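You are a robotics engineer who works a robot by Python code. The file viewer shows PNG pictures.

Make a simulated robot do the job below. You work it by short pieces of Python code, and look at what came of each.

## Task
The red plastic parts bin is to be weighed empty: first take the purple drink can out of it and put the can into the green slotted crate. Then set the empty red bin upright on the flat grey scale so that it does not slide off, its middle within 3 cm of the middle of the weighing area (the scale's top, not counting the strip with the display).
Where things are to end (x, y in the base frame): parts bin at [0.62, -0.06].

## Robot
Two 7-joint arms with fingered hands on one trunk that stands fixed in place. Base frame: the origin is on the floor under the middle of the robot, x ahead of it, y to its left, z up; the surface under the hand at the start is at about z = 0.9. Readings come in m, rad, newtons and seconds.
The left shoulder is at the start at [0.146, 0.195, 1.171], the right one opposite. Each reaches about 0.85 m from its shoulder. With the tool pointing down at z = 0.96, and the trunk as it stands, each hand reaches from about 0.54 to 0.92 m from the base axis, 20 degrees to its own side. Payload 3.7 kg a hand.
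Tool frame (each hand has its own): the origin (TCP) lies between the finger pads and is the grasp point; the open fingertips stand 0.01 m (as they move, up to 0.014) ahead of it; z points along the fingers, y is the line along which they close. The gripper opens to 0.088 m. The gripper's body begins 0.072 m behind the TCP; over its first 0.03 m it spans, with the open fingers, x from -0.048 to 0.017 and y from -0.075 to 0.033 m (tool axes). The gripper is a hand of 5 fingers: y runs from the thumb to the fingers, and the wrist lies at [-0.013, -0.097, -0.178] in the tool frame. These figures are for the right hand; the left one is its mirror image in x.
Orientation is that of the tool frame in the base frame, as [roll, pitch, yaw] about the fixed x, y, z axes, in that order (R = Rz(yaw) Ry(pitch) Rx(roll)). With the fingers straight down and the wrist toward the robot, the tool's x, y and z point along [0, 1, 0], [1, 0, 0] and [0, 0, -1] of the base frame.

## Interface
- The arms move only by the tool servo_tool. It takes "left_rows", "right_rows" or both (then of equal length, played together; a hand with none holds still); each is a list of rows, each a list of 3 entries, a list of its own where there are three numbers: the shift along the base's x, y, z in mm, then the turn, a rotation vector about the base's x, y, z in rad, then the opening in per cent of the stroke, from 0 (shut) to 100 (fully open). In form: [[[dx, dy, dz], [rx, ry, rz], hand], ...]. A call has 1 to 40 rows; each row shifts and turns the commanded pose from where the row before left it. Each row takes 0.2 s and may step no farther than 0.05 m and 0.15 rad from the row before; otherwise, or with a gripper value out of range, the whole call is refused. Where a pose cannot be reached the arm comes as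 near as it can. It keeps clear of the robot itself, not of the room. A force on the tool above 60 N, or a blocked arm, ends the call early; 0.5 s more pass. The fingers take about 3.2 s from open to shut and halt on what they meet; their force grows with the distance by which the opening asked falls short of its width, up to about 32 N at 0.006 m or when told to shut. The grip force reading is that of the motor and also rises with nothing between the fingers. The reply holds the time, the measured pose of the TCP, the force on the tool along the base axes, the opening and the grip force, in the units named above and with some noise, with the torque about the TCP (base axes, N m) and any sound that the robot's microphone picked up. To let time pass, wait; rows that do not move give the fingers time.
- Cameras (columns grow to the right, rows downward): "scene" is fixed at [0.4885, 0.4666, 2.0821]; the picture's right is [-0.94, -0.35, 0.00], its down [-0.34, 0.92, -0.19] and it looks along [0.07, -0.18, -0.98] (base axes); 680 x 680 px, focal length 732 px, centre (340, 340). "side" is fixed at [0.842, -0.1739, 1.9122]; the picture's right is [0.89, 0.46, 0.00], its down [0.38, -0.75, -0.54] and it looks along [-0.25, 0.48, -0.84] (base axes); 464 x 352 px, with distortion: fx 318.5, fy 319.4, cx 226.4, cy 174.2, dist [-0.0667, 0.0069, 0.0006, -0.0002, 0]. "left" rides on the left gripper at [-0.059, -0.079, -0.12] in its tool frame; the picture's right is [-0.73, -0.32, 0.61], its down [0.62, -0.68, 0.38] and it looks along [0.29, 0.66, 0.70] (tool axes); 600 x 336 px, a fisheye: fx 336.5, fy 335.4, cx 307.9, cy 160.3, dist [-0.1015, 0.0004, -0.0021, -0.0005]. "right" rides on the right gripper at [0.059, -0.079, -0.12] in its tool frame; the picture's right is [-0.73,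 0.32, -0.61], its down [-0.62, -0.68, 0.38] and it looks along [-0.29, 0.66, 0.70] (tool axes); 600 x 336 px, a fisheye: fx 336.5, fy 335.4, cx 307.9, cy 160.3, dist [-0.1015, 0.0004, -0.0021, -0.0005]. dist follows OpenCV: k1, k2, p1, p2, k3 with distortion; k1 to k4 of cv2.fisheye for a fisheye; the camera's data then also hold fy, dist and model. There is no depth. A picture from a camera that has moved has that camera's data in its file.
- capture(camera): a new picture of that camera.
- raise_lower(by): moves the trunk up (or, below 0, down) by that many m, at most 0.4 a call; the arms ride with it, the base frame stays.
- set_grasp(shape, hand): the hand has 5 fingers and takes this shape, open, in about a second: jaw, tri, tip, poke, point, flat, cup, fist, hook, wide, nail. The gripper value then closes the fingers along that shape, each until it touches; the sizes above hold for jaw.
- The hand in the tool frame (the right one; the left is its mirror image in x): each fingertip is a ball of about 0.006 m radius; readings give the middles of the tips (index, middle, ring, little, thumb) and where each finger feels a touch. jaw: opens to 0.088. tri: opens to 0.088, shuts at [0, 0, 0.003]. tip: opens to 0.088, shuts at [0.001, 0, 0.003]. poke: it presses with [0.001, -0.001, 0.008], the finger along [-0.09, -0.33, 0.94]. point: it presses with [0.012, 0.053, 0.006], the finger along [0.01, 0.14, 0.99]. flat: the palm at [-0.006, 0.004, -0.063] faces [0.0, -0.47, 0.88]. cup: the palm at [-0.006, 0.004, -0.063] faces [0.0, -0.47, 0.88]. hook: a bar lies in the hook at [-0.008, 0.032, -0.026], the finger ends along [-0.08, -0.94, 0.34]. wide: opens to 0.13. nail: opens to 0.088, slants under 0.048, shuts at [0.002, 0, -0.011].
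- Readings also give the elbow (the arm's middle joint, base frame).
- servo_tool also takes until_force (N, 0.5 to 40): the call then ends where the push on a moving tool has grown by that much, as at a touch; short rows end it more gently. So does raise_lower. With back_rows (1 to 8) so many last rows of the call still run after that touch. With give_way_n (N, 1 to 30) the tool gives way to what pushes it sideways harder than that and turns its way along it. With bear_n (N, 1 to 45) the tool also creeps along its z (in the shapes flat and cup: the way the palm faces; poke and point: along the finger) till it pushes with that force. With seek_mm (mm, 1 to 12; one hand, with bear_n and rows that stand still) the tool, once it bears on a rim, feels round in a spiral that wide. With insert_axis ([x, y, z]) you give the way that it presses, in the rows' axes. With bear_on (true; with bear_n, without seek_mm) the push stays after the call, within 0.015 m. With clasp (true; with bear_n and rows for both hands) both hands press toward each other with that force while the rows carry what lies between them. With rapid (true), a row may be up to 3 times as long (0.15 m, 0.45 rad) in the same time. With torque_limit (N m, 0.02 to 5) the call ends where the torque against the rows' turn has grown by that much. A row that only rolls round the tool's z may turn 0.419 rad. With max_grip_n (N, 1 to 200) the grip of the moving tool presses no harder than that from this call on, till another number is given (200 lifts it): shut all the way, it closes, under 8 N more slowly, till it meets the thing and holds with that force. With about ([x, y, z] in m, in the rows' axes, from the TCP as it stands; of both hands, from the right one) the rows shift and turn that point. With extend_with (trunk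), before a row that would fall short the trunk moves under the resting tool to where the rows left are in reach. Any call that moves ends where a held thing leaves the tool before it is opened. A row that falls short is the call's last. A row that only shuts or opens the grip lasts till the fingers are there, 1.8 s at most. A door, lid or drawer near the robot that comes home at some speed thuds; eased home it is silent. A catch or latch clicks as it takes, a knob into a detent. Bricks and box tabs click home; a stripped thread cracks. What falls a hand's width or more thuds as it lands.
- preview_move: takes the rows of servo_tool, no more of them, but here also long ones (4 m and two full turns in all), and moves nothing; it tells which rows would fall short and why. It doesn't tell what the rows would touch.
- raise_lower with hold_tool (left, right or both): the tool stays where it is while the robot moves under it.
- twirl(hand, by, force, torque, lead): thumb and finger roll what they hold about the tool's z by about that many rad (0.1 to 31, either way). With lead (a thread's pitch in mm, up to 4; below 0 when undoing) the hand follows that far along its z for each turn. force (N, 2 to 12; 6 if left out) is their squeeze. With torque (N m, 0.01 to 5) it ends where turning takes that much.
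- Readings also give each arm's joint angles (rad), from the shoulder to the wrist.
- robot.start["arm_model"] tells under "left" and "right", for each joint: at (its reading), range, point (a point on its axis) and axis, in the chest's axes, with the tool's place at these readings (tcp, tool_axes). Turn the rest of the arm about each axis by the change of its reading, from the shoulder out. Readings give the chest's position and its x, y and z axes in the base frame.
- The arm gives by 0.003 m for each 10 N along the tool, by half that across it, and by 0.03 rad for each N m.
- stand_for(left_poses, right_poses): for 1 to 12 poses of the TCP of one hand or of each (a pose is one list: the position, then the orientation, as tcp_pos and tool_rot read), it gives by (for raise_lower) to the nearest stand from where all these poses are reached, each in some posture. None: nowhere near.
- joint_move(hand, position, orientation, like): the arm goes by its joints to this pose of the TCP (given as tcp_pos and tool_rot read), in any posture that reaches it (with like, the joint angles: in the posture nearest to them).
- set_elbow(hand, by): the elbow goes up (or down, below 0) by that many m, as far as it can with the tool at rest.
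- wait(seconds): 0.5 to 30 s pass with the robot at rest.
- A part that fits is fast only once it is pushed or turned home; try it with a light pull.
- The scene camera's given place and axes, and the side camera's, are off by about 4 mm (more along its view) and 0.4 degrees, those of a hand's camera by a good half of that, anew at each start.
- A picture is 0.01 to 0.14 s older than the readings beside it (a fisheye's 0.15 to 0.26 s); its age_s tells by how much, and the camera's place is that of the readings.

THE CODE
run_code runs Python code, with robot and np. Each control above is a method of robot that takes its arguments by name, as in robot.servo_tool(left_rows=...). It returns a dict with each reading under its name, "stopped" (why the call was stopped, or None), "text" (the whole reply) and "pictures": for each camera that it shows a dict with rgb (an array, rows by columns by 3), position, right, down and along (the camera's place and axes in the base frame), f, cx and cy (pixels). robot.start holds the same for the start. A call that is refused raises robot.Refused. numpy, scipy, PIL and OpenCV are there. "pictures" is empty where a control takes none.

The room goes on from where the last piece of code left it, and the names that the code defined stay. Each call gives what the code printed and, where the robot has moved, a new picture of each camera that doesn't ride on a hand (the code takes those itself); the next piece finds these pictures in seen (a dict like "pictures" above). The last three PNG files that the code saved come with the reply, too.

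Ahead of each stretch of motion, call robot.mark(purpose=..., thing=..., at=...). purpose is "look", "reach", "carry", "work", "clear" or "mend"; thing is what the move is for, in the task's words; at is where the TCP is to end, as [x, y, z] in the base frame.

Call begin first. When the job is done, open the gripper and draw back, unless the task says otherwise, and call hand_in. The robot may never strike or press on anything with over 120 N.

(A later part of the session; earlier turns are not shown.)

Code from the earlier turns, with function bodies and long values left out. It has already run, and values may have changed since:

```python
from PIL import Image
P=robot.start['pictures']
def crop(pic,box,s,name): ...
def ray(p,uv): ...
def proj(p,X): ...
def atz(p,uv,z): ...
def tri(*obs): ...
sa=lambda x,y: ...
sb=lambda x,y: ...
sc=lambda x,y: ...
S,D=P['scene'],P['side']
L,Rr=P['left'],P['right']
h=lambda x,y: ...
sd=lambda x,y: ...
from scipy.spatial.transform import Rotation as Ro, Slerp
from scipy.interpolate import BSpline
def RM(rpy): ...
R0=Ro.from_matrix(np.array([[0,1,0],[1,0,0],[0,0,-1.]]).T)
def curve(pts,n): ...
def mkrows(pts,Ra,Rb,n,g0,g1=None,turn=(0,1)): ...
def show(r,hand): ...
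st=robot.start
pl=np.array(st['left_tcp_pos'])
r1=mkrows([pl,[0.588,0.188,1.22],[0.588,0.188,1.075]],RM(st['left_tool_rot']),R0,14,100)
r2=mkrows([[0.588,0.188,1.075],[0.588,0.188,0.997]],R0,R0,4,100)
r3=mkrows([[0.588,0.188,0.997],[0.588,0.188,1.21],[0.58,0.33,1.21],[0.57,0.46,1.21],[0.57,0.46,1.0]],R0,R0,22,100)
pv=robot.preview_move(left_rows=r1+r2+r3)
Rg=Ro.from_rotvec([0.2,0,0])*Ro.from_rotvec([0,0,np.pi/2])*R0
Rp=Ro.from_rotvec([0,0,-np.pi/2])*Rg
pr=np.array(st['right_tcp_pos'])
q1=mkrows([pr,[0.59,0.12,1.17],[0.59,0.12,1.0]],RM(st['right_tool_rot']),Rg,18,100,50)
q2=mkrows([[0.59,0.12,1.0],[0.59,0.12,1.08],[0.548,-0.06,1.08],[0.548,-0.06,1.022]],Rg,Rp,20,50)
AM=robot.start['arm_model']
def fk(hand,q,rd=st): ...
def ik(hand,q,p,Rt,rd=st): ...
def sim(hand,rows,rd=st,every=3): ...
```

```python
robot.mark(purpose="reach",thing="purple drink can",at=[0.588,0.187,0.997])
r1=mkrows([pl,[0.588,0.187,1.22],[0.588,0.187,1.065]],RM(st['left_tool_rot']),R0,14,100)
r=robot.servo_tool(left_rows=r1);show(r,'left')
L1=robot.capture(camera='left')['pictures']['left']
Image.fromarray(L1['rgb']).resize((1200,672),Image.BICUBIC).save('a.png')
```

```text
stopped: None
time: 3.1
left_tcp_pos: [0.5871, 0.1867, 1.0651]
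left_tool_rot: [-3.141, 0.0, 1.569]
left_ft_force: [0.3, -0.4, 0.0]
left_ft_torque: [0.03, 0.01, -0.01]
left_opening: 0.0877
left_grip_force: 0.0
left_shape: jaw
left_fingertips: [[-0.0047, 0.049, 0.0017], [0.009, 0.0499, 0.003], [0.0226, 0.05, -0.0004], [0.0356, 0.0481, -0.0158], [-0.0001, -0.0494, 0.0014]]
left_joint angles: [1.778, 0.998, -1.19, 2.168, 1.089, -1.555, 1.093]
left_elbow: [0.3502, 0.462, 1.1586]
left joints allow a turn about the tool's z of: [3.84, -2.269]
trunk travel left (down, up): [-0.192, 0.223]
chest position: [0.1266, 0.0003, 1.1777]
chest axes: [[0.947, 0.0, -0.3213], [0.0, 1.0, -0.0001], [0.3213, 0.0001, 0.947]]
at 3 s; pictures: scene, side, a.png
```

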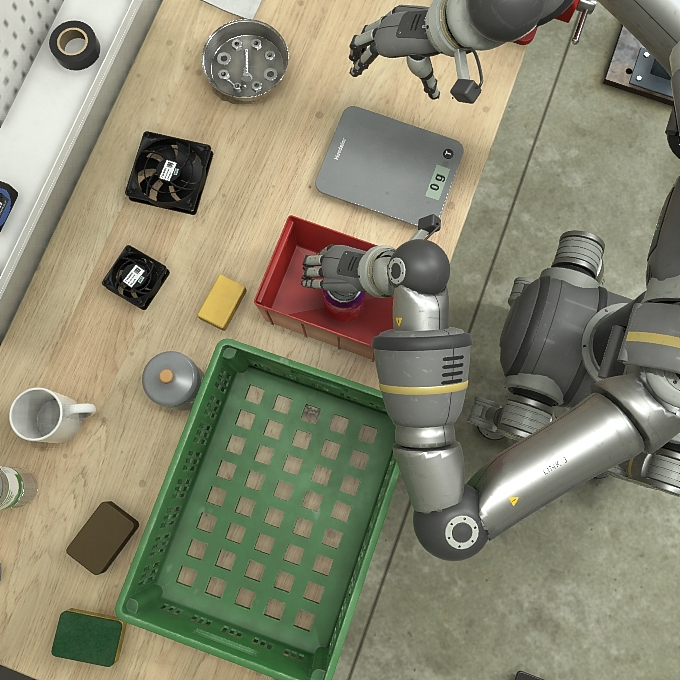

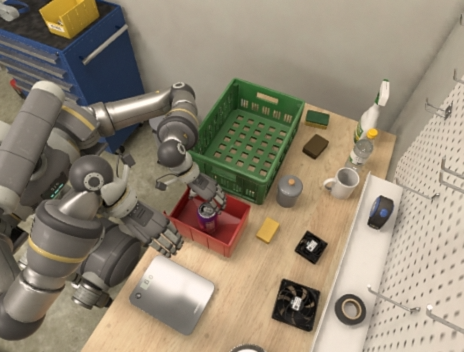

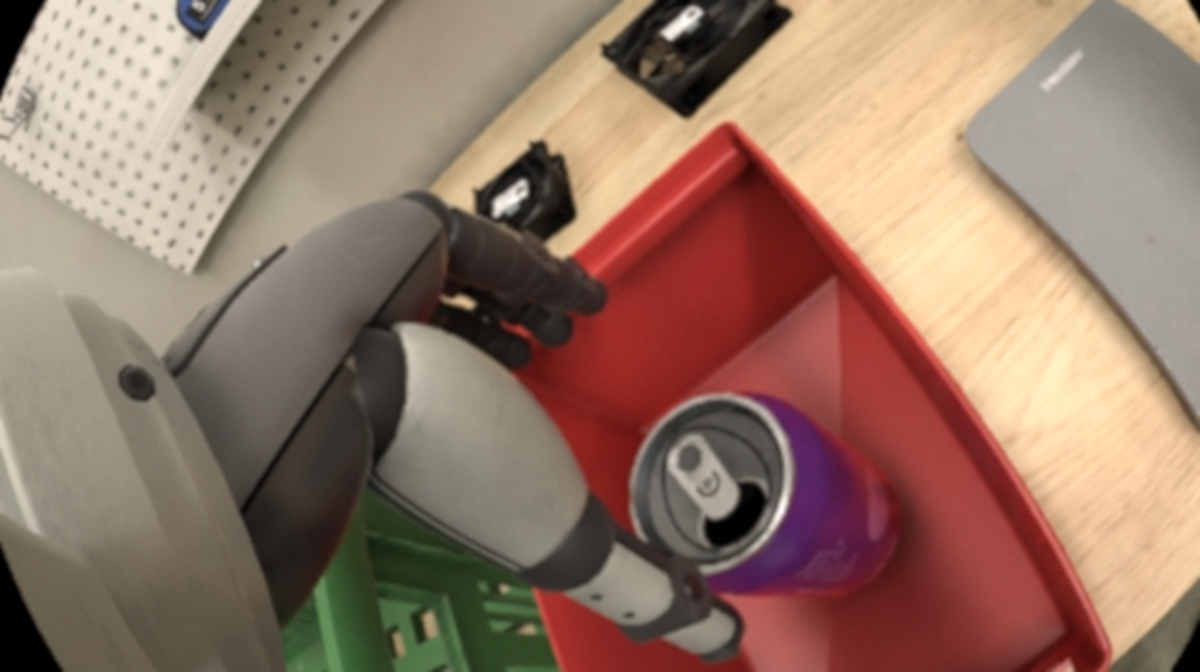

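```python
from scipy.optimize import least_squares
rim=[(632,500),(640,453),(668,415),(718,394),(765,408),(791,450),(791,497),(771,538),(742,563),(712,573)]
def res(x):
    return [np.linalg.norm(atz(L1,h(*uv),x[2])[:2]-x[:2])-0.0273 for uv in rim]
s=least_squares(res,[0.588,0.19,1.026]);print(s.x,np.round(s.fun,4))
for z in (1.02,1.024,1.028):
    s=least_squares(lambda x:[np.linalg.norm(atz(L1,h(*uv),z)[:2]-x[:2])-x[2] for uv in rim],[0.588,0.19,.027]);print(z,s.x)
print(tri((L1,h(729,123)),(S,sa(250,128)),(D,sb(682,517)),(Rr,h(270,279))))
print([atz(L1,h(*uv),1.026) for uv in [(850,250),(960,395),(1060,550),(1108,648)]])
r2=mkrows([r['left_tcp_pos'],[0.588,0.187,0.997]],R0,R0,5,100)
sim('left',r2,r,every=9)
```

```text
[0.5916 0.1909 1.0213] [-0.0004  0.0002  0.0002 -0.0001 -0.0001 -0.0001  0.0001  0.0001  0.0001
 -0.0001]
1.02 [0.5922 0.1914 0.0275]
1.024 [0.5902 0.1899 0.0269]
1.028 [0.5882 0.1883 0.0262]
(array([0.701 , 0.1177, 1.0252]), [0.0016, 0.0006, 0.0022, 0.0025])
[array([0.6206, 0.1178, 1.026 ]), array([0.5643, 0.1186, 1.026 ]), array([0.5141, 0.1184, 1.026 ]), array([0.4821, 0.1186, 1.026 ])]
0 [0.587 0.187 1.059] [ 1.77  1.   -1.2   2.18  1.08 -1.55  1.1 ] 0.0001 elb [0.348 0.461 1.156] wr [0.49  0.199 1.236]
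4 [0.588 0.187 0.997] [ 1.65  1.02 -1.27  2.2   0.93 -1.44  1.14] 0.0001 elb [0.339 0.465 1.131] wr [0.491 0.2   1.175]
at 3 s; pictures: none, as the robot has not moved
```

```python
robot.mark(purpose="reach",thing="purple drink can",at=[0.59,0.188,0.996])
r2=mkrows([[0.5875,0.187,1.065],[0.590,0.188,0.996]],R0,R0,6,100)
r=robot.servo_tool(left_rows=r2);show(r,'left')
if r['stopped'] is None and np.linalg.norm(r['left_ft_force'])<3:
    Z=[0,0,0]
    r=robot.servo_tool(left_rows=[[Z,Z,0],[Z,Z,0],[Z,Z,0]],max_grip_n=10);show(r,'left')
L2=robot.capture(camera='left')['pictures']['left']
Image.fromarray(L2['rgb']).resize((1200,672),Image.BICUBIC).save('a.png')
```

```text
stopped: None
time: 4.6
left_tcp_pos: [0.5896, 0.1859, 0.9981]
left_tool_rot: [-3.141, 0.0, 1.569]
left_ft_force: [-1.0, 0.2, -0.3]
left_ft_torque: [0.04, -0.03, -0.03]
left_opening: 0.0877
left_grip_force: 0.0
left_shape: jaw
left_fingertips: [[-0.0047, 0.049, 0.0017], [0.009, 0.0499, 0.003], [0.0226, 0.05, -0.0004], [0.0356, 0.0481, -0.0158], [-0.0001, -0.0494, 0.0014]]
left_joint angles: [1.634, 1.018, -1.25, 2.189, 0.93, -1.449, 1.131]
left_elbow: [0.3413, 0.4627, 1.1281]
left joints allow a turn about the tool's z of: [3.84, -1.92]
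trunk travel left (down, up): [-0.192, 0.223]
chest position: [0.1269, 0.0004, 1.1777]
chest axes: [[0.9471, 0.0, -0.321], [0.0, 1.0, 0.0], [0.321, 0.0, 0.9471]]
stopped: None
time: 6.6
left_tcp_pos: [0.5898, 0.1861, 0.9984]
left_tool_rot: [-3.141, 0.0, 1.571]
left_ft_force: [-0.9, 1.3, 0.6]
left_mean force: [0.21, -0.16, 0.03]
left_ft_torque: [-0.02, -0.01, -0.02]
left_opening: 0.0569
left_grip_force: 10.1
left_shape: jaw
left_fingertips: [[-0.0057, 0.035, 0.0033], [0.0091, 0.0356, 0.0026], [0.023, 0.0305, 0.0004], [0.035, 0.0284, -0.0089], [-0.001, -0.0359, 0.002]]
left_touch: [[-0.0044, 0.0304, 0.0027], [0.008, 0.0316, 0.0033], [0.0199, 0.0283, 0.0006], -, [-0.0002, -0.0316, 0.0018]]
left_joint angles: [1.635, 1.018, -1.25, 2.189, 0.93, -1.449, 1.131]
left_elbow: [0.3413, 0.4627, 1.1281]
left joints allow a turn about the tool's z of: [3.84, -1.92]
trunk travel left (down, up): [-0.192, 0.223]
chest position: [0.1269, 0.0004, 1.1777]
chest axes: [[0.9471, 0.0, -0.3211], [0.0, 1.0, 0.0], [0.3211, 0.0, 0.9471]]
at 7 s; pictures: scene, side, a.png
```

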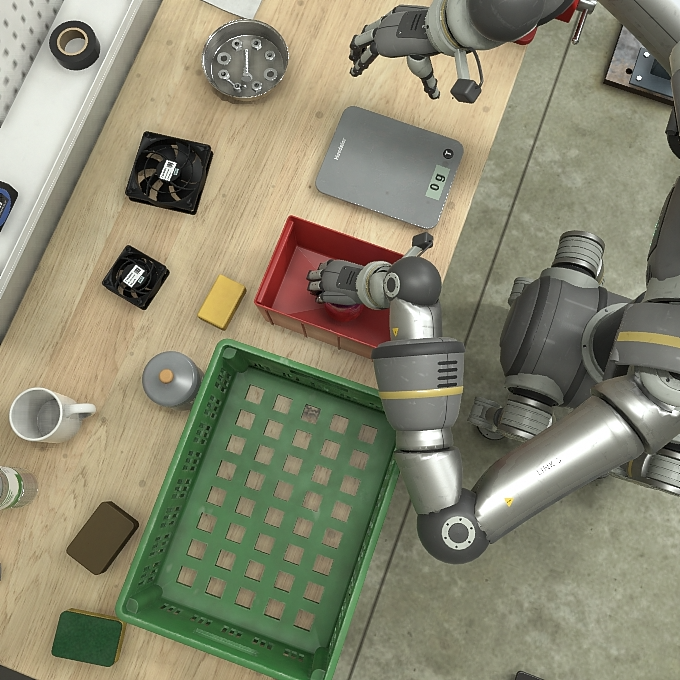

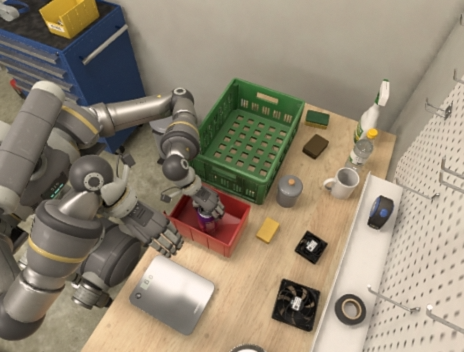

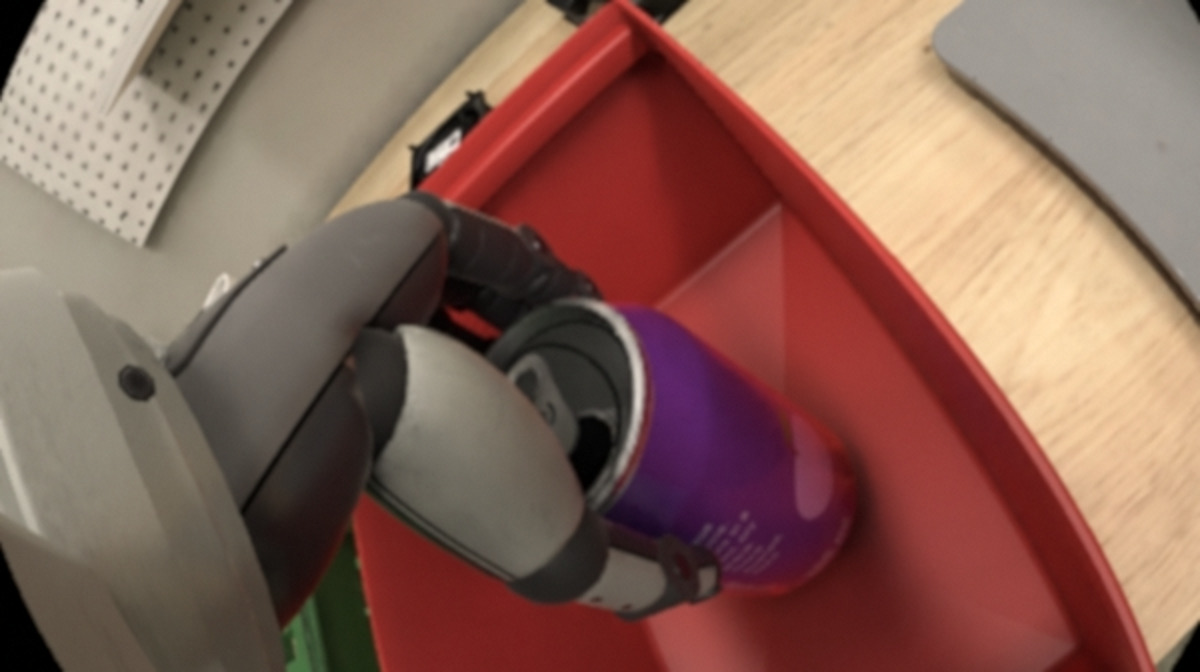

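```python
robot.mark(purpose="carry",thing="purple drink can",at=[0.571,0.461,1.0])
p=r['left_tcp_pos']
r3=mkrows([p,[p[0],p[1],1.205],[0.58,0.325,1.205],[0.571,0.461,1.205],[0.571,0.461,1.018]],R0,R0,26,0)
r=robot.servo_tool(left_rows=r3);show(r,'left')
L3=robot.capture(camera='left')['pictures']['left']
Image.fromarray(L3['rgb']).resize((1200,672),Image.BICUBIC).save('a.png')
```

```text
stopped: None
time: 12.1
left_tcp_pos: [0.5703, 0.4624, 1.0157]
left_tool_rot: [-3.141, 0.0, 1.569]
left_ft_force: [0.3, -0.6, -0.3]
left_ft_torque: [0.06, -0.01, 0.01]
left_opening: 0.0569
left_grip_force: 10.0
left_shape: jaw
left_fingertips: [[-0.0057, 0.035, 0.0033], [0.0091, 0.0356, 0.0026], [0.023, 0.0305, 0.0004], [0.0357, 0.0311, -0.0113], [0.0005, -0.0358, 0.0018]]
left_touch: [[-0.0035, 0.0311, 0.003], [0.0079, 0.0318, 0.0021], [0.0199, 0.0269, -0.0003], -, [0.0003, -0.0317, 0.0028]]
left_joint angles: [1.56, 1.583, -1.171, 1.855, 1.4, -1.011, 0.323]
left_elbow: [0.1728, 0.5271, 1.1768]
left joints allow a turn about the tool's z of: [2.967, -2.967]
trunk travel left (down, up): [-0.192, 0.223]
chest position: [0.1267, 0.0004, 1.1778]
chest axes: [[0.9472, 0.0, -0.3205], [0.0, 1.0, 0.0], [0.3205, 0.0, 0.9472]]
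at 12 s; pictures: scene, side, a.png
```

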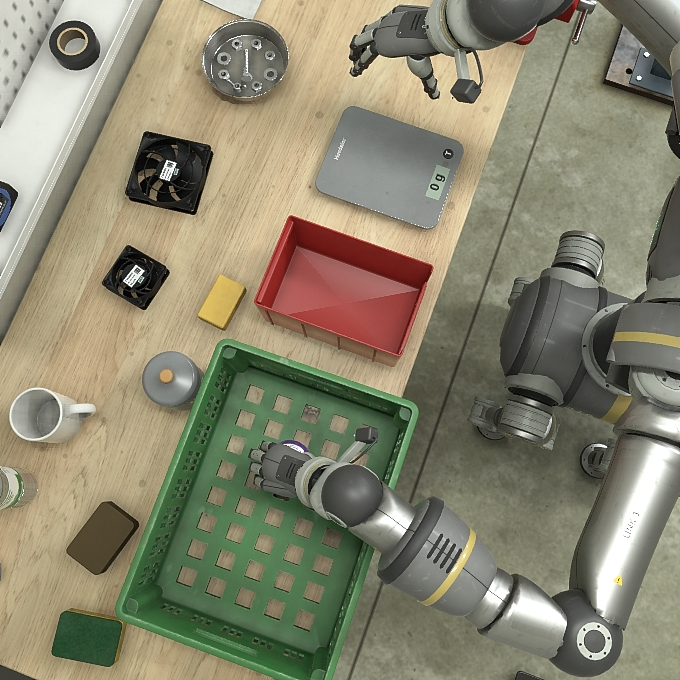

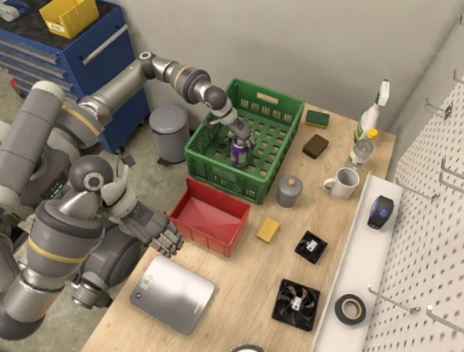

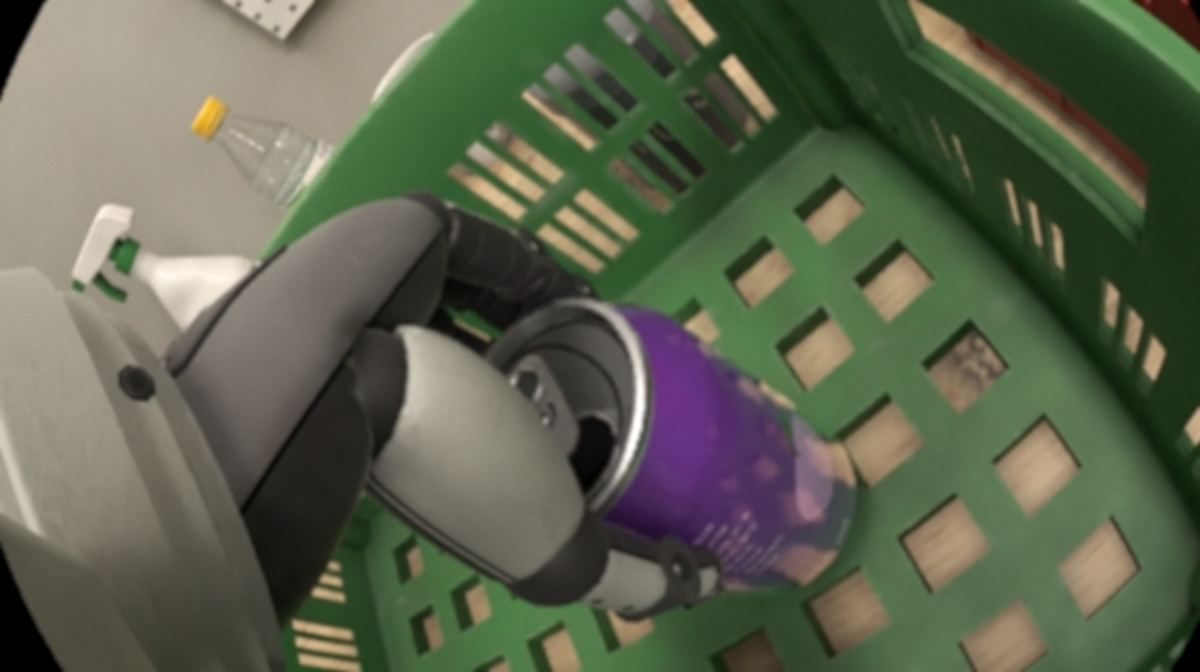

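```python
r=robot.servo_tool(left_rows=[[[0,0,-2.5],Z,0]]*10,until_force=2.5);show(r,'left')
L4=robot.capture(camera='left')['pictures']['left']
Image.fromarray(L4['rgb']).resize((1200,672),Image.BICUBIC).save('a.png')
```

```text
stopped: stopped in row 7 (left hand): the force on the tool changed by as much as was asked; the commanded pose now lies on the row's line, as far along as the tool got
time: 14.0
left_tcp_pos: [0.5722, 0.4621, 1.0055]
left_tool_rot: [-3.141, 0.0, 1.571]
left_ft_force: [0.0, 0.5, 0.6]
left_ft_torque: [-0.02, -0.01, -0.01]
left_opening: 0.0569
left_grip_force: 9.6
left_shape: jaw
left_fingertips: [[-0.0057, 0.035, 0.0033], [0.0091, 0.0356, 0.0026], [0.023, 0.0305, 0.0004], [0.0357, 0.0311, -0.0113], [0.0005, -0.0358, 0.0018]]
left_touch: [[-0.0042, 0.0315, 0.0028], [0.0082, 0.0314, 0.003], [0.0201, 0.0277, -0.0001], -, [0.0011, -0.0323, 0.0023]]
left_joint angles: [1.539, 1.585, -1.183, 1.854, 1.389, -0.979, 0.326]
left_elbow: [0.1717, 0.5295, 1.1719]
left joints allow a turn about the tool's z of: [2.967, -2.967]
trunk travel left (down, up): [-0.193, 0.223]
chest position: [0.1267, 0.0004, 1.1778]
chest axes: [[0.9472, 0.0, -0.3205], [0.0, 1.0, 0.0], [0.3205, 0.0, 0.9472]]
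stopped in row 7 (left hand): the force on the tool changed by as much as was asked; the commanded pose now lies on the row's line, as far along as the tool got
at 14 s; pictures: scene, side, a.png
```

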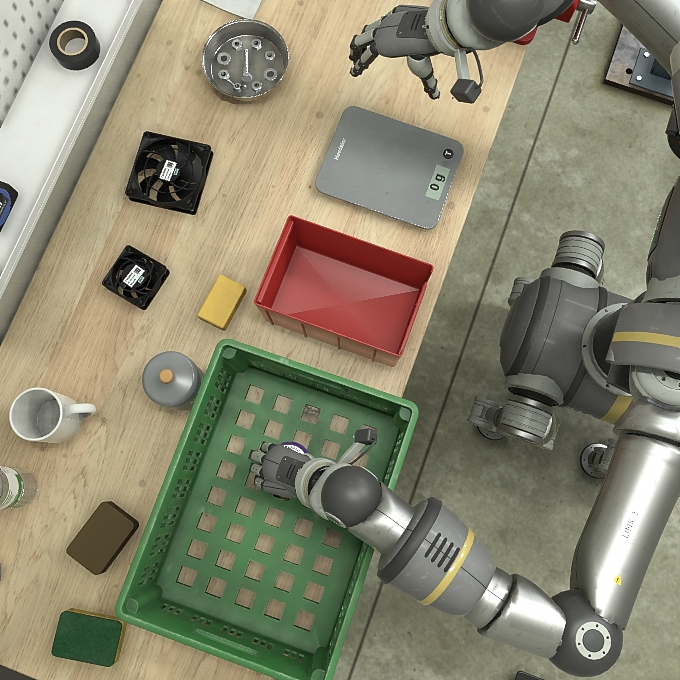

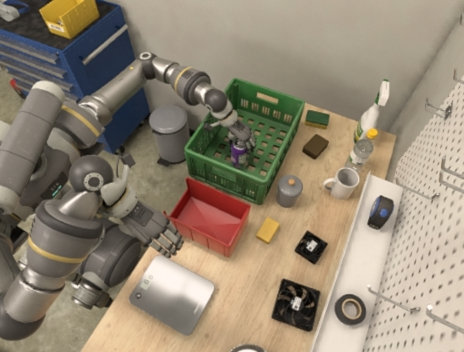

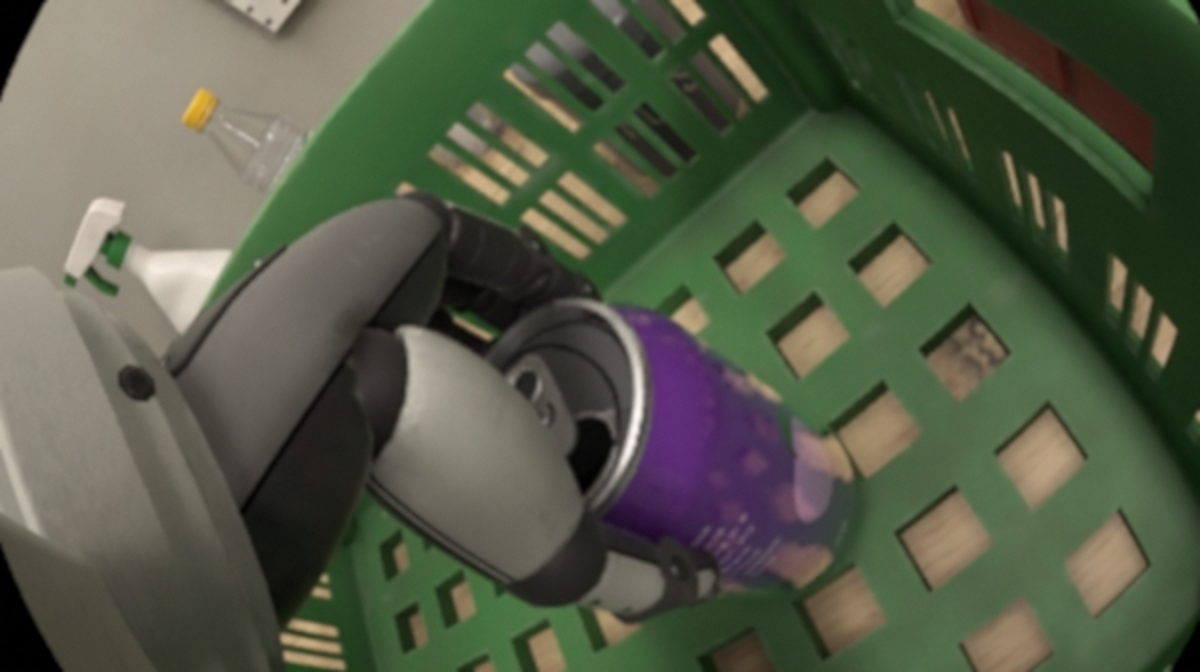

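```python
robot.mark(purpose="clear",thing="purple drink can",at=[0.48,0.47,1.22])
r=robot.servo_tool(left_rows=[[Z,Z,100]]);print(r['left_opening'],r['left_fingertips'],r.get('left_touch'))
if r['left_opening']>0.08:
    p=r['left_tcp_pos']
    r=robot.servo_tool(left_rows=mkrows([p,[p[0],p[1],1.18],[0.48,0.47,1.22]],R0,R0,11,100));show(r,'left')
L5=robot.capture(camera='left')['pictures']['left']
Image.fromarray(L5['rgb']).resize((1200,672),Image.BICUBIC).save('a.png')
```

```text
0.0878 [[-0.0058, 0.0504, 0.0015], [0.0094, 0.0492, 0.004], [0.0233, 0.0497, 0.0006], [0.0356, 0.0473, -0.0157], [0.0005, -0.0509, 0.0007]] None
stopped: None
time: 18.3
left_tcp_pos: [0.4807, 0.4705, 1.2203]
left_tool_rot: [-3.141, 0.0, 1.569]
left_ft_force: [-0.1, 0.0, -0.4]
left_ft_torque: [-0.01, 0.0, 0.0]
left_opening: 0.0878
left_grip_force: 0.1
left_shape: jaw
left_fingertips: [[-0.0058, 0.0504, 0.0015], [0.0094, 0.0492, 0.004], [0.0233, 0.0497, 0.0006], [0.0363, 0.0474, -0.0166], [0.0005, -0.0509, 0.0007]]
left_joint angles: [1.836, 1.599, -0.768, 1.836, 1.614, -1.66, 0.246]
left_elbow: [0.1589, 0.5273, 1.1922]
left joints allow a turn about the tool's z of: [1.222, -0.698]
trunk travel left (down, up): [-0.193, 0.223]
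chest position: [0.1268, 0.0004, 1.1778]
chest axes: [[0.9472, 0.0, -0.3206], [0.0, 1.0, 0.0], [0.3206, 0.0, 0.9472]]
at 18 s; pictures: scene, side, a.png
```

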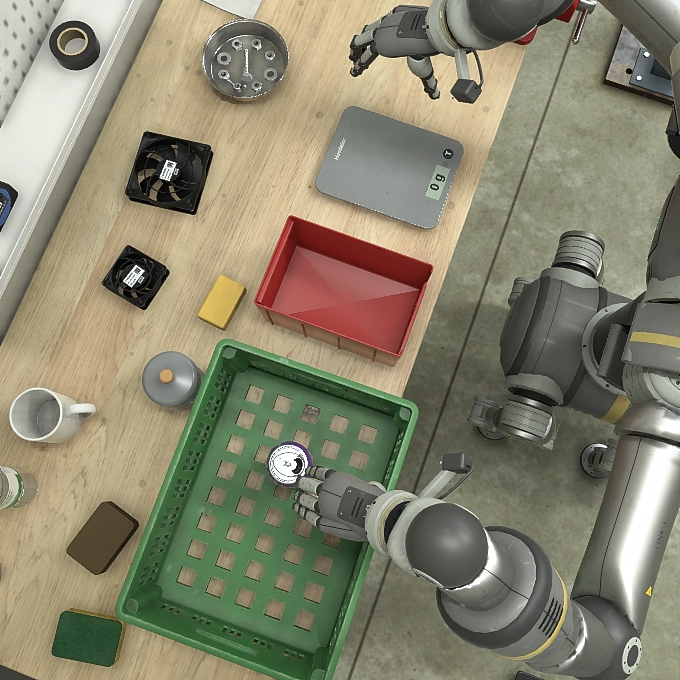

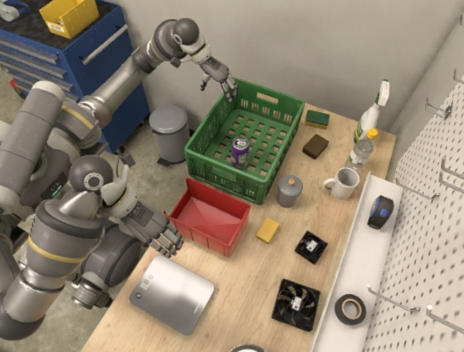

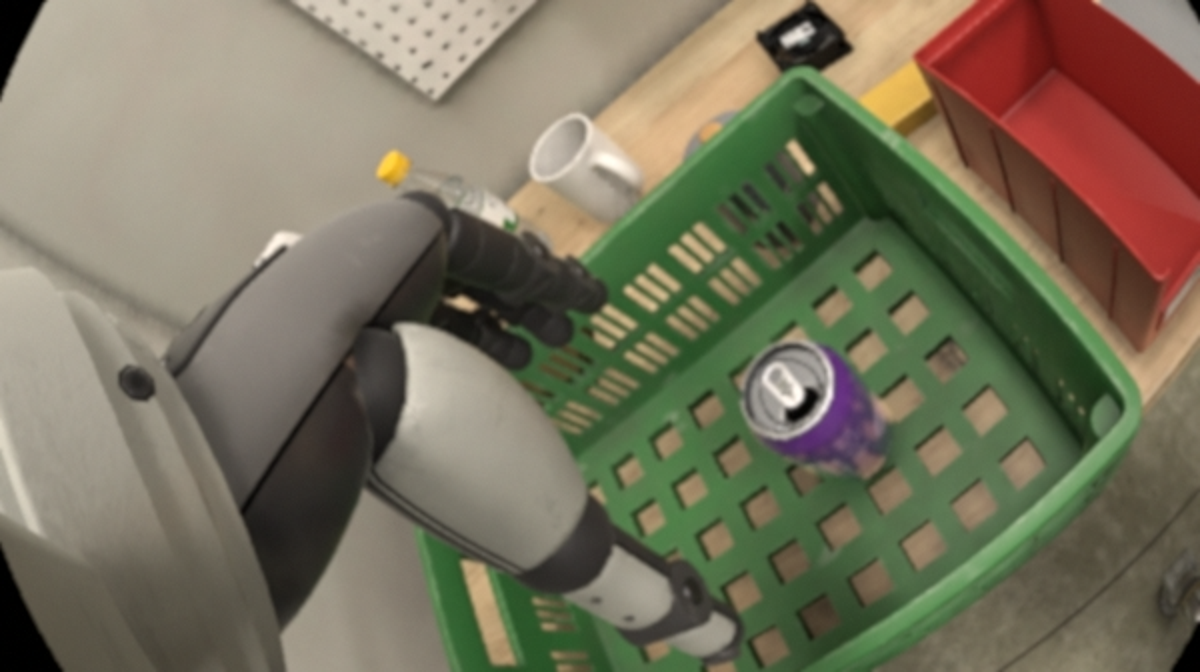

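```python
cur=r
# finger geometry from the left camera (tool frame)
Rl=RM(cur['left_tool_rot']).as_matrix();pl5=np.array(cur['left_tcp_pos'])
for n,uv in dict(mcp=(425,235),pip=(520,262),dip=(568,282),tip=(592,297)).items():
    o,d=ray(L5,h(*uv));o=Rl.T@(o-pl5);d=Rl.T@d
    print(n,[ (o+d*(x-o[0])/d[0]).round(3) for x in(-0.005,-0.009,-0.012)])
print('ribs',[atz(S,sa(*uv),0.903)[0].round(3) for uv in [(165,674),(330,736),(495,798),(668,860)]])
def swivel(hand,q,p,R,rd,steps=14,sgn=1):
    out=[]
    rg=AM[hand]['range'];old=[list(x) for x in rg];AM[hand]['range']=[[-9,9]]*7
    q,e,pts=ik(hand,q,p,R,rd);prev=None
    for _ in range(steps):
        x,Rm,pts,ax=fk(hand,q,rd);out.append((q.round(2),pts[3].round(3)))
        J=np.vstack([np.cross(ax,x-pts).T,ax.T]);nv=np.linalg.svd(J)[2][-1]
        if prev is None:
            if (fk(hand,q+.01*nv,rd)[2][3,2]-pts[3,2])*sgn<0:nv=-nv
        elif nv@prev<0:nv=-nv
        prev=nv;q,e,pts=ik(hand,q+.25*nv,p,R,rd)
    AM[hand]['range']=old
    return out
for tilt in (0.1,0.25):
  for lean in (0,0.2):
    Rg=Ro.from_rotvec([0,-lean,0])*Ro.from_rotvec([tilt,0,0])*Ro.from_rotvec([0,0,np.pi/2])*R0
    print('tilt',tilt,'lean',lean)
    for o in swivel('right',[1.6,.3,-1.14,1.6,-1.6,1.1,-3.],np.array([0.587,0.12,0.99]),Rg,cur,7):print('  ',*o)
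    q1=mkrows([cur['right_tcp_pos'],[0.587,0.12,1.17],[0.587,0.12,0.99]],RM(cur['right_tool_rot']),Rg,20,100,50,turn=(0,.85))
    print(robot.preview_move(right_rows=q1)['text'])
```

```text
mcp [array([-0.005,  0.03 , -0.06 ]), array([-0.009,  0.022, -0.065]), array([-0.012,  0.016, -0.068])]
pip [array([-0.005,  0.044, -0.028]), array([-0.009,  0.035, -0.034]), array([-0.012,  0.029, -0.039])]
dip [array([-0.005,  0.05 , -0.007]), array([-0.009,  0.041, -0.015]), array([-0.012,  0.034, -0.021])]
tip [array([-0.005,  0.051,  0.003]), array([-0.009,  0.041, -0.006]), array([-0.012,  0.034, -0.012])]
ribs [np.float64(0.683), np.float64(0.625), np.float64(0.567), np.float64(0.507)]
tilt 0.1 lean 0
   [ 1.59  0.28 -1.2   1.57 -1.59  1.15 -3.55] [ 0.462 -0.26   1.084]
   [ 1.7   0.31 -1.35  1.57 -1.48  1.03 -3.55] [ 0.467 -0.269  1.115]
   [ 1.81  0.33 -1.5   1.57 -1.36  0.92 -3.57] [ 0.469 -0.274  1.147]
   [ 1.92  0.33 -1.65  1.57 -1.23  0.81 -3.61] [ 0.47  -0.274  1.177]
   [ 2.02  0.31 -1.78  1.57 -1.09  0.72 -3.67] [ 0.47  -0.27   1.206]
   [ 2.11  0.29 -1.91  1.57 -0.94  0.63 -3.75] [ 0.467 -0.263  1.232]
   [ 2.19  0.26 -2.02  1.57 -0.77  0.57 -3.85] [ 0.464 -0.254  1.255]
right hand would fall short: row 12, 13, 14, 15, 16, 17 (row 12: joint 7 at its end (1 is at the shoulder); short by 0.008 m and 0.035 rad; another posture of the arm reaches the last pose; with extend_with the robot looks for a place from which the rows are in reach)
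right fingertips at the last pose, as now bent (base frame): [[0.583, 0.169, 0.992], [0.597, 0.17, 0.992], [0.611, 0.17, 0.995], [0.624, 0.166, 1.01], [0.587, 0.071, 0.983]]
tilt 0.1 lean 0.2
   [ 1.6   0.33 -1.24  1.71 -1.78  1.06 -3.5 ] [ 0.459 -0.275  1.085]
   [ 1.72  0.36 -1.39  1.71 -1.7   0.94 -3.47] [ 0.464 -0.283  1.119]
   [ 1.84  0.37 -1.54  1.71 -1.6   0.82 -3.46] [ 0.467 -0.286  1.154]
   [ 1.96  0.36 -1.7   1.71 -1.5   0.69 -3.46] [ 0.467 -0.285  1.188]
   [ 2.08  0.34 -1.84  1.71 -1.39  0.58 -3.49] [ 0.465 -0.279  1.221]
   [ 2.18  0.31 -1.97  1.71 -1.26  0.47 -3.54] [ 0.462 -0.269  1.251]
   [ 2.26  0.27 -2.08  1.71 -1.1   0.38 -3.63] [ 0.457 -0.258  1.275]
right hand would fall short: row 13, 14, 15, 16 (row 13: joint 7 at its end (1 is at the shoulder); short by 0.019 m and 0.087 rad; another posture of the arm reaches the last pose; with extend_with the robot looks for a place from which the rows are in reach)
right fingertips at the last pose, as now bent (base frame): [[0.582, 0.169, 0.991], [0.596, 0.17, 0.993], [0.609, 0.17, 0.999], [0.619, 0.166, 1.017], [0.589, 0.071, 0.984]]
tilt 0.25 lean 0
   [ 1.51  0.33 -1.14  1.61 -1.56  1.05 -3.62] [ 0.45  -0.276  1.06 ]
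   [ 1.62  0.37 -1.29  1.61 -1.45  0.93 -3.63] [ 0.457 -0.287  1.091]
   [ 1.73  0.39 -1.44  1.61 -1.33  0.82 -3.66] [ 0.461 -0.293  1.121]
   [ 1.84  0.39 -1.59  1.61 -1.2   0.72 -3.7 ] [ 0.464 -0.295  1.151]
   [ 1.94  0.39 -1.72  1.61 -1.06  0.63 -3.77] [ 0.465 -0.293  1.179]
   [ 2.02  0.37 -1.84  1.61 -0.9   0.55 -3.86] [ 0.465 -0.288  1.204]
   [ 2.1   0.35 -1.95  1.61 -0.73  0.49 -3.97] [ 0.464 -0.281  1.226]
right hand would fall short: row 12, 13, 14, 15, 16, 17 (row 12: joint 7 at its end (1 is at the shoulder); short by 0.006 m and 0.035 rad; another posture of the arm reaches the last pose; with extend_with the robot looks for a place from which the rows are in reach)
right fingertips at the last pose, as now bent (base frame): [[0.583, 0.168, 1.0], [0.597, 0.169, 0.999], [0.611, 0.169, 1.002], [0.624, 0.163, 1.017], [0.587, 0.072, 0.976]]
tilt 0.25 lean 0.2
   [ 1.51  0.37 -1.18  1.73 -1.73  0.96 -3.6 ] [ 0.446 -0.29   1.061]
   [ 1.63  0.41 -1.33  1.73 -1.65  0.83 -3.58] [ 0.453 -0.3    1.095]
   [ 1.75  0.43 -1.49  1.73 -1.56  0.71 -3.57] [ 0.458 -0.305  1.128]
   [ 1.87  0.43 -1.64  1.73 -1.45  0.59 -3.59] [ 0.461 -0.306  1.162]
   [ 1.99  0.41 -1.78  1.73 -1.33  0.48 -3.63] [ 0.462 -0.302  1.193]
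   [ 2.08  0.39 -1.91  1.73 -1.19  0.39 -3.7 ] [ 0.461 -0.295  1.221]
   [ 2.16  0.36 -2.    1.73 -1.03  0.31 -3.8 ] [ 0.459 -0.286  1.242]
right hand would fall short: row 13, 14, 15, 16 (row 13: joint 7 at its end (1 is at the shoulder); short by 0.019 m and 0.087 rad; another posture of the arm reaches the last pose; with extend_with the robot looks for a place from which the rows are in reach)
right fingertips at the last pose, as now bent (base frame): [[0.581, 0.168, 0.999], [0.595, 0.169, 1.001], [0.608, 0.169, 1.006], [0.618, 0.163, 1.024], [0.59, 0.072, 0.976]]
at 18 s; pictures: scene, side
```

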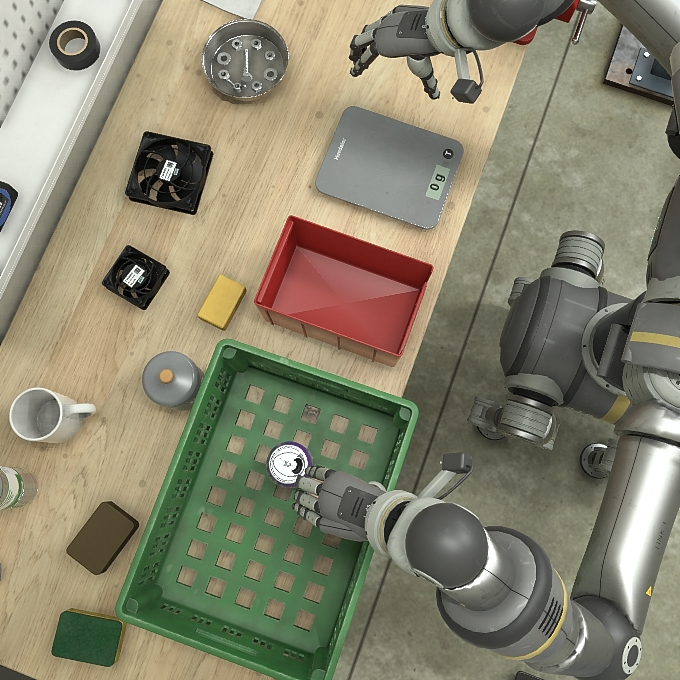

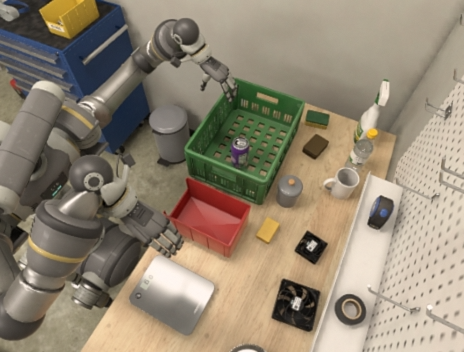

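```python
tilt=0.22
Rg=Ro.from_rotvec([tilt,0,0])*Ro.from_rotvec([0,0,np.pi/2])*R0
Rp=Ro.from_rotvec([0,0,-np.pi/2])*Rg
ppre=np.array([0.589,0.12,1.07])
q0=np.array(cur['right_joint angles'])
for seed in ([1.85,.39,-1.35,1.6,1.55,-1.0,-.3],[2.0,.39,-1.55,1.6,1.75,-.8,-.35],[2.15,.36,-1.8,1.6,2.0,-.65,-.45]):
    qg,e,pts=ik('right',seed,ppre,Rg,cur);print('target',qg,e,pts[3])
    for u in np.linspace(0,1,11):
        x,Rm,pts,ax=fk('right',q0+(qg-q0)*u,cur)
        a=np.array(cur['right_tcp_pos']);d=(ppre-a);t=np.clip((x-a)@d/(d@d),0,1)
        print('  ',x.round(3),'dev',np.linalg.norm(x-a-t*d).round(3),'z',Rm[:,2].round(2),'y',Rm[:,1].round(2),'wr',pts[5].round(2))
    fake=dict(cur);fake['right_joint angles']=qg;fake['right_tcp_pos']=ppre;fake['right_tool_rot']=Rg.as_euler('xyz')
    rows=mkrows([ppre,[0.589,0.12,0.99]],Rg,Rg,5,50)+mkrows([[0.589,0.12,0.99],[0.589,0.12,1.08],[0.548,-0.06,1.08],[0.548,-0.06,1.012]],Rg,Rp,24,50,turn=(.15,.9))
    sim('right',rows,fake,every=4)
```

```text
target [ 1.7886  0.3459 -1.2693  1.5814  1.7908 -1.0267 -0.4142] 9.790743123112967e-05 [ 0.4676 -0.2806  1.1453]
   [ 0.598 -0.007  1.273] dev 0.002 z [-0. -0. -1.] y [ 1. -0. -0.] wr [ 0.5  -0.02  1.45]
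   [0.552 0.069 1.251] dev 0.068 z [-0.31  0.31 -0.9 ] y [ 0.95  0.2  -0.26] wr [ 0.52 -0.02  1.43]
   [0.496 0.127 1.271] dev 0.15 z [-0.63  0.55 -0.55] y [ 0.78  0.38 -0.5 ] wr [ 0.53 -0.02  1.41]
   [0.463 0.16  1.328] dev 0.216 z [-0.75  0.66 -0.03] y [ 0.5   0.55 -0.67] wr [ 0.54 -0.02  1.39]
   [0.479 0.17  1.393] dev 0.244 z [-0.57  0.65  0.51] y [ 0.14  0.68 -0.72] wr [ 0.56 -0.02  1.37]
   [0.541 0.166 1.431] dev 0.241 z [-0.11  0.57  0.81] y [-0.2   0.79 -0.58] wr [ 0.57 -0.01  1.34]
   [0.625 0.158 1.416] dev 0.22 z [0.45 0.49 0.75] y [-0.43  0.85 -0.3 ] wr [ 0.58 -0.01  1.32]
   [0.693 0.151 1.345] dev 0.197 z [0.84 0.43 0.33] y [-0.46  0.89  0.02] wr [ 0.58 -0.01  1.3 ]
   [0.712 0.146 1.239] dev 0.163 z [ 0.88  0.39 -0.26] y [-0.33  0.91  0.26] wr [ 0.59 -0.01  1.27]
   [0.673 0.138 1.136] dev 0.096 z [ 0.55  0.34 -0.76] y [-0.13  0.94  0.32] wr [ 0.6  -0.01  1.25]
   [0.589 0.12  1.07 ] dev 0.0 z [ 0.    0.22 -0.98] y [-0.    0.98  0.22] wr [ 0.6  -0.01  1.22]
0 [0.589 0.12  1.062] [ 1.78  0.35 -1.28  1.58  1.78 -1.02 -0.42] 0.0001 elb [ 0.467 -0.281  1.141] wr [ 0.602 -0.013  1.215]
4 [0.589 0.12  0.99 ] [ 1.66  0.36 -1.33  1.59  1.71 -0.93 -0.48] 0.0001 elb [ 0.46  -0.285  1.103] wr [ 0.602 -0.013  1.142]
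8 [0.589 0.119 1.009] [ 1.69  0.36 -1.32  1.6   1.73 -0.95 -0.46] 0.0001 elb [ 0.462 -0.286  1.112] wr [ 0.601 -0.014  1.161]
12 [0.584 0.1   1.055] [ 1.8   0.46 -1.34  1.77  1.57 -0.91 -0.07] 0.0 elb [ 0.457 -0.315  1.148] wr [ 0.568 -0.033  1.207]
16 [0.57  0.038 1.08 ] [ 1.91  0.64 -1.38  2.09  1.15 -1.03  0.7 ] 0.0 elb [ 0.431 -0.369  1.179] wr [ 0.494 -0.071  1.232]
20 [ 0.555 -0.028  1.069] [ 1.92  0.72 -1.42  2.32  0.88 -1.41  1.28] 0.0 elb [ 0.416 -0.391  1.183] wr [ 0.434 -0.085  1.221]
24 [ 0.548 -0.058  1.031] [ 1.87  0.69 -1.5   2.38  0.73 -1.67  1.58] 0.0 elb [ 0.422 -0.383  1.165] wr [ 0.416 -0.075  1.183]
28 [ 0.548 -0.06   1.012] [ 1.83  0.68 -1.53  2.38  0.67 -1.69  1.62] 0.0 elb [ 0.423 -0.381  1.155] wr [ 0.415 -0.073  1.164]
target [ 1.9363  0.3737 -1.4722  1.5809  1.9635 -0.8819 -0.4704] 2.5279076769716244e-07 [ 0.4661 -0.2884  1.1869]
   [ 0.598 -0.007  1.273] dev 0.002 z [-0. -0. -1.] y [ 1. -0. -0.] wr [ 0.5  -0.02  1.45]
   [0.55  0.065 1.248] dev 0.066 z [-0.32  0.28 -0.9 ] y [ 0.94  0.2  -0.27] wr [ 0.52 -0.02  1.43]
   [0.491 0.121 1.263] dev 0.146 z [-0.64  0.5  -0.58] y [ 0.77  0.36 -0.53] wr [ 0.53 -0.01  1.41]
   [0.456 0.156 1.315] dev 0.212 z [-0.78  0.63 -0.07] y [ 0.48  0.51 -0.72] wr [ 0.54 -0.01  1.39]
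   [0.468 0.172 1.377] dev 0.244 z [-0.6   0.66  0.45] y [ 0.11  0.63 -0.77] wr [ 0.55 -0.01  1.37]
   [0.526 0.176 1.416] dev 0.242 z [-0.15  0.63  0.76] y [-0.24  0.72 -0.65] wr [ 0.56 -0.01  1.34]
   [0.608 0.172 1.404] dev 0.222 z [0.4  0.58 0.71] y [-0.48  0.79 -0.37] wr [ 0.57 -0.01  1.32]
   [0.677 0.165 1.337] dev 0.197 z [0.8  0.51 0.32] y [-0.53  0.85 -0.04] wr [ 0.58 -0.01  1.3 ]
   [0.701 0.155 1.235] dev 0.16 z [ 0.86  0.44 -0.26] y [-0.39  0.89  0.22] wr [ 0.59 -0.01  1.27]
   [0.667 0.141 1.134] dev 0.093 z [ 0.55  0.35 -0.76] y [-0.17  0.94  0.3 ] wr [ 0.6  -0.01  1.25]
   [0.589 0.12  1.07 ] dev 0.0 z [-0.    0.22 -0.98] y [-0.    0.98  0.22] wr [ 0.6  -0.01  1.22]
0 [0.589 0.12  1.062] [ 1.92  0.38 -1.48  1.58  1.96 -0.87 -0.47] 0.0001 elb [ 0.466 -0.289  1.183] wr [ 0.602 -0.013  1.215]
4 [0.589 0.12  0.99 ] [ 1.81  0.38 -1.54  1.59  1.89 -0.78 -0.53] 0.0001 elb [ 0.465 -0.29   1.145] wr [ 0.602 -0.013  1.142]
8 [0.589 0.119 1.009] [ 1.84  0.38 -1.53  1.6   1.9  -0.8  -0.51] 0.0001 elb [ 0.465 -0.292  1.155] wr [ 0.601 -0.014  1.161]
12 [0.584 0.1   1.055] [ 2.    0.47 -1.6   1.77  1.74 -0.71 -0.09] 0.0 elb [ 0.454 -0.32   1.204] wr [ 0.568 -0.033  1.207]
16 [0.57  0.038 1.08 ] [ 2.21  0.64 -1.73  2.09  1.21 -0.78  0.83] 0.0 elb [ 0.418 -0.37   1.254] wr [ 0.494 -0.071  1.232]
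20 [ 0.555 -0.028  1.069] [ 2.24  0.71 -1.75  2.32  0.92 -1.21  1.45] 0.0 elb [ 0.403 -0.39   1.257] wr [ 0.434 -0.085  1.221]
24 [ 0.548 -0.058  1.031] [ 2.18  0.67 -1.81  2.38  0.81 -1.49  1.77] 0.0 elb [ 0.416 -0.378  1.242] wr [ 0.416 -0.075  1.183]
28 [ 0.548 -0.06   1.012] [ 2.14  0.65 -1.85  2.38  0.76 -1.52  1.82] 0.0 elb [ 0.421 -0.374  1.232] wr [ 0.415 -0.073  1.164]
target [ 2.0857  0.3733 -1.6755  1.5809  2.1685 -0.7501 -0.568 ] 2.606816267169409e-07 [ 0.4614 -0.2882  1.2284]
   [ 0.598 -0.007  1.273] dev 0.002 z [-0. -0. -1.] y [ 1. -0. -0.] wr [ 0.5  -0.02  1.45]
   [0.546 0.062 1.245] dev 0.066 z [-0.33  0.25 -0.91] y [ 0.94  0.2  -0.28] wr [ 0.51 -0.01  1.43]
   [0.484 0.116 1.256] dev 0.146 z [-0.66  0.45 -0.6 ] y [ 0.75  0.35 -0.56] wr [ 0.53 -0.01  1.41]
   [0.445 0.153 1.304] dev 0.213 z [-0.8   0.59 -0.11] y [ 0.45  0.48 -0.75] wr [ 0.54 -0.01  1.39]
   [0.454 0.175 1.364] dev 0.247 z [-0.64  0.65  0.4 ] y [ 0.08  0.58 -0.81] wr [ 0.55 -0.    1.37]
   [0.511 0.185 1.402] dev 0.247 z [-0.2   0.67  0.72] y [-0.28  0.66 -0.7 ] wr [ 0.56 -0.    1.34]
   [0.593 0.186 1.392] dev 0.227 z [0.35 0.64 0.68] y [-0.52  0.74 -0.43] wr [ 0.57 -0.    1.32]
   [0.664 0.179 1.328] dev 0.199 z [0.76 0.58 0.3 ] y [-0.58  0.81 -0.1 ] wr [ 0.58 -0.    1.3 ]
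   [0.691 0.164 1.229] dev 0.156 z [ 0.84  0.47 -0.27] y [-0.44  0.88  0.17] wr [ 0.59 -0.01  1.27]
   [0.662 0.144 1.131] dev 0.089 z [ 0.54  0.35 -0.76] y [-0.21  0.94  0.28] wr [ 0.6  -0.01  1.25]
   [0.589 0.12  1.07 ] dev 0.0 z [-0.    0.22 -0.98] y [-0.    0.98  0.22] wr [ 0.6  -0.01  1.22]
0 [0.589 0.12  1.062] [ 2.07  0.37 -1.68  1.58  2.16 -0.74 -0.57] 0.0001 elb [ 0.462 -0.288  1.225] wr [ 0.602 -0.013  1.215]
4 [0.589 0.12  0.99 ] [ 1.96  0.37 -1.75  1.59  2.1  -0.64 -0.62] 0.0001 elb [ 0.466 -0.287  1.187] wr [ 0.602 -0.013  1.142]
8 [0.589 0.119 1.009] [ 1.99  0.38 -1.73  1.6   2.11 -0.66 -0.61] 0.0001 elb [ 0.465 -0.289  1.198] wr [ 0.601 -0.014  1.161]
12 [0.584 0.1   1.055] [ 2.22  0.44 -1.87  1.77  1.99 -0.51 -0.2 ] 0.0 elb [ 0.445 -0.311  1.263] wr [ 0.568 -0.033  1.207]
16 [0.57  0.038 1.08 ] [ 2.7   0.43 -2.31  2.09  1.14 -0.31  1.2 ] 0.0 elb [ 0.376 -0.314  1.383] wr [ 0.494 -0.071  1.232]
20 [ 0.555 -0.028  1.069] [ 2.67  0.56 -2.21  2.32  0.93 -0.89  1.72] 0.0 elb [ 0.37  -0.351  1.364] wr [ 0.434 -0.085  1.221]
24 [ 0.548 -0.058  1.031] [ 2.59  0.5  -2.24  2.38  0.87 -1.19  2.05] 0.0 elb [ 0.392 -0.333  1.351] wr [ 0.416 -0.075  1.183]
28 [ 0.548 -0.06   1.012] [ 2.54  0.47 -2.25  2.38  0.83 -1.23  2.11] 0.0 elb [ 0.402 -0.326  1.34 ] wr [ 0.415 -0.073  1.164]
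at 18 s; pictures: none, as the robot has not moved
```

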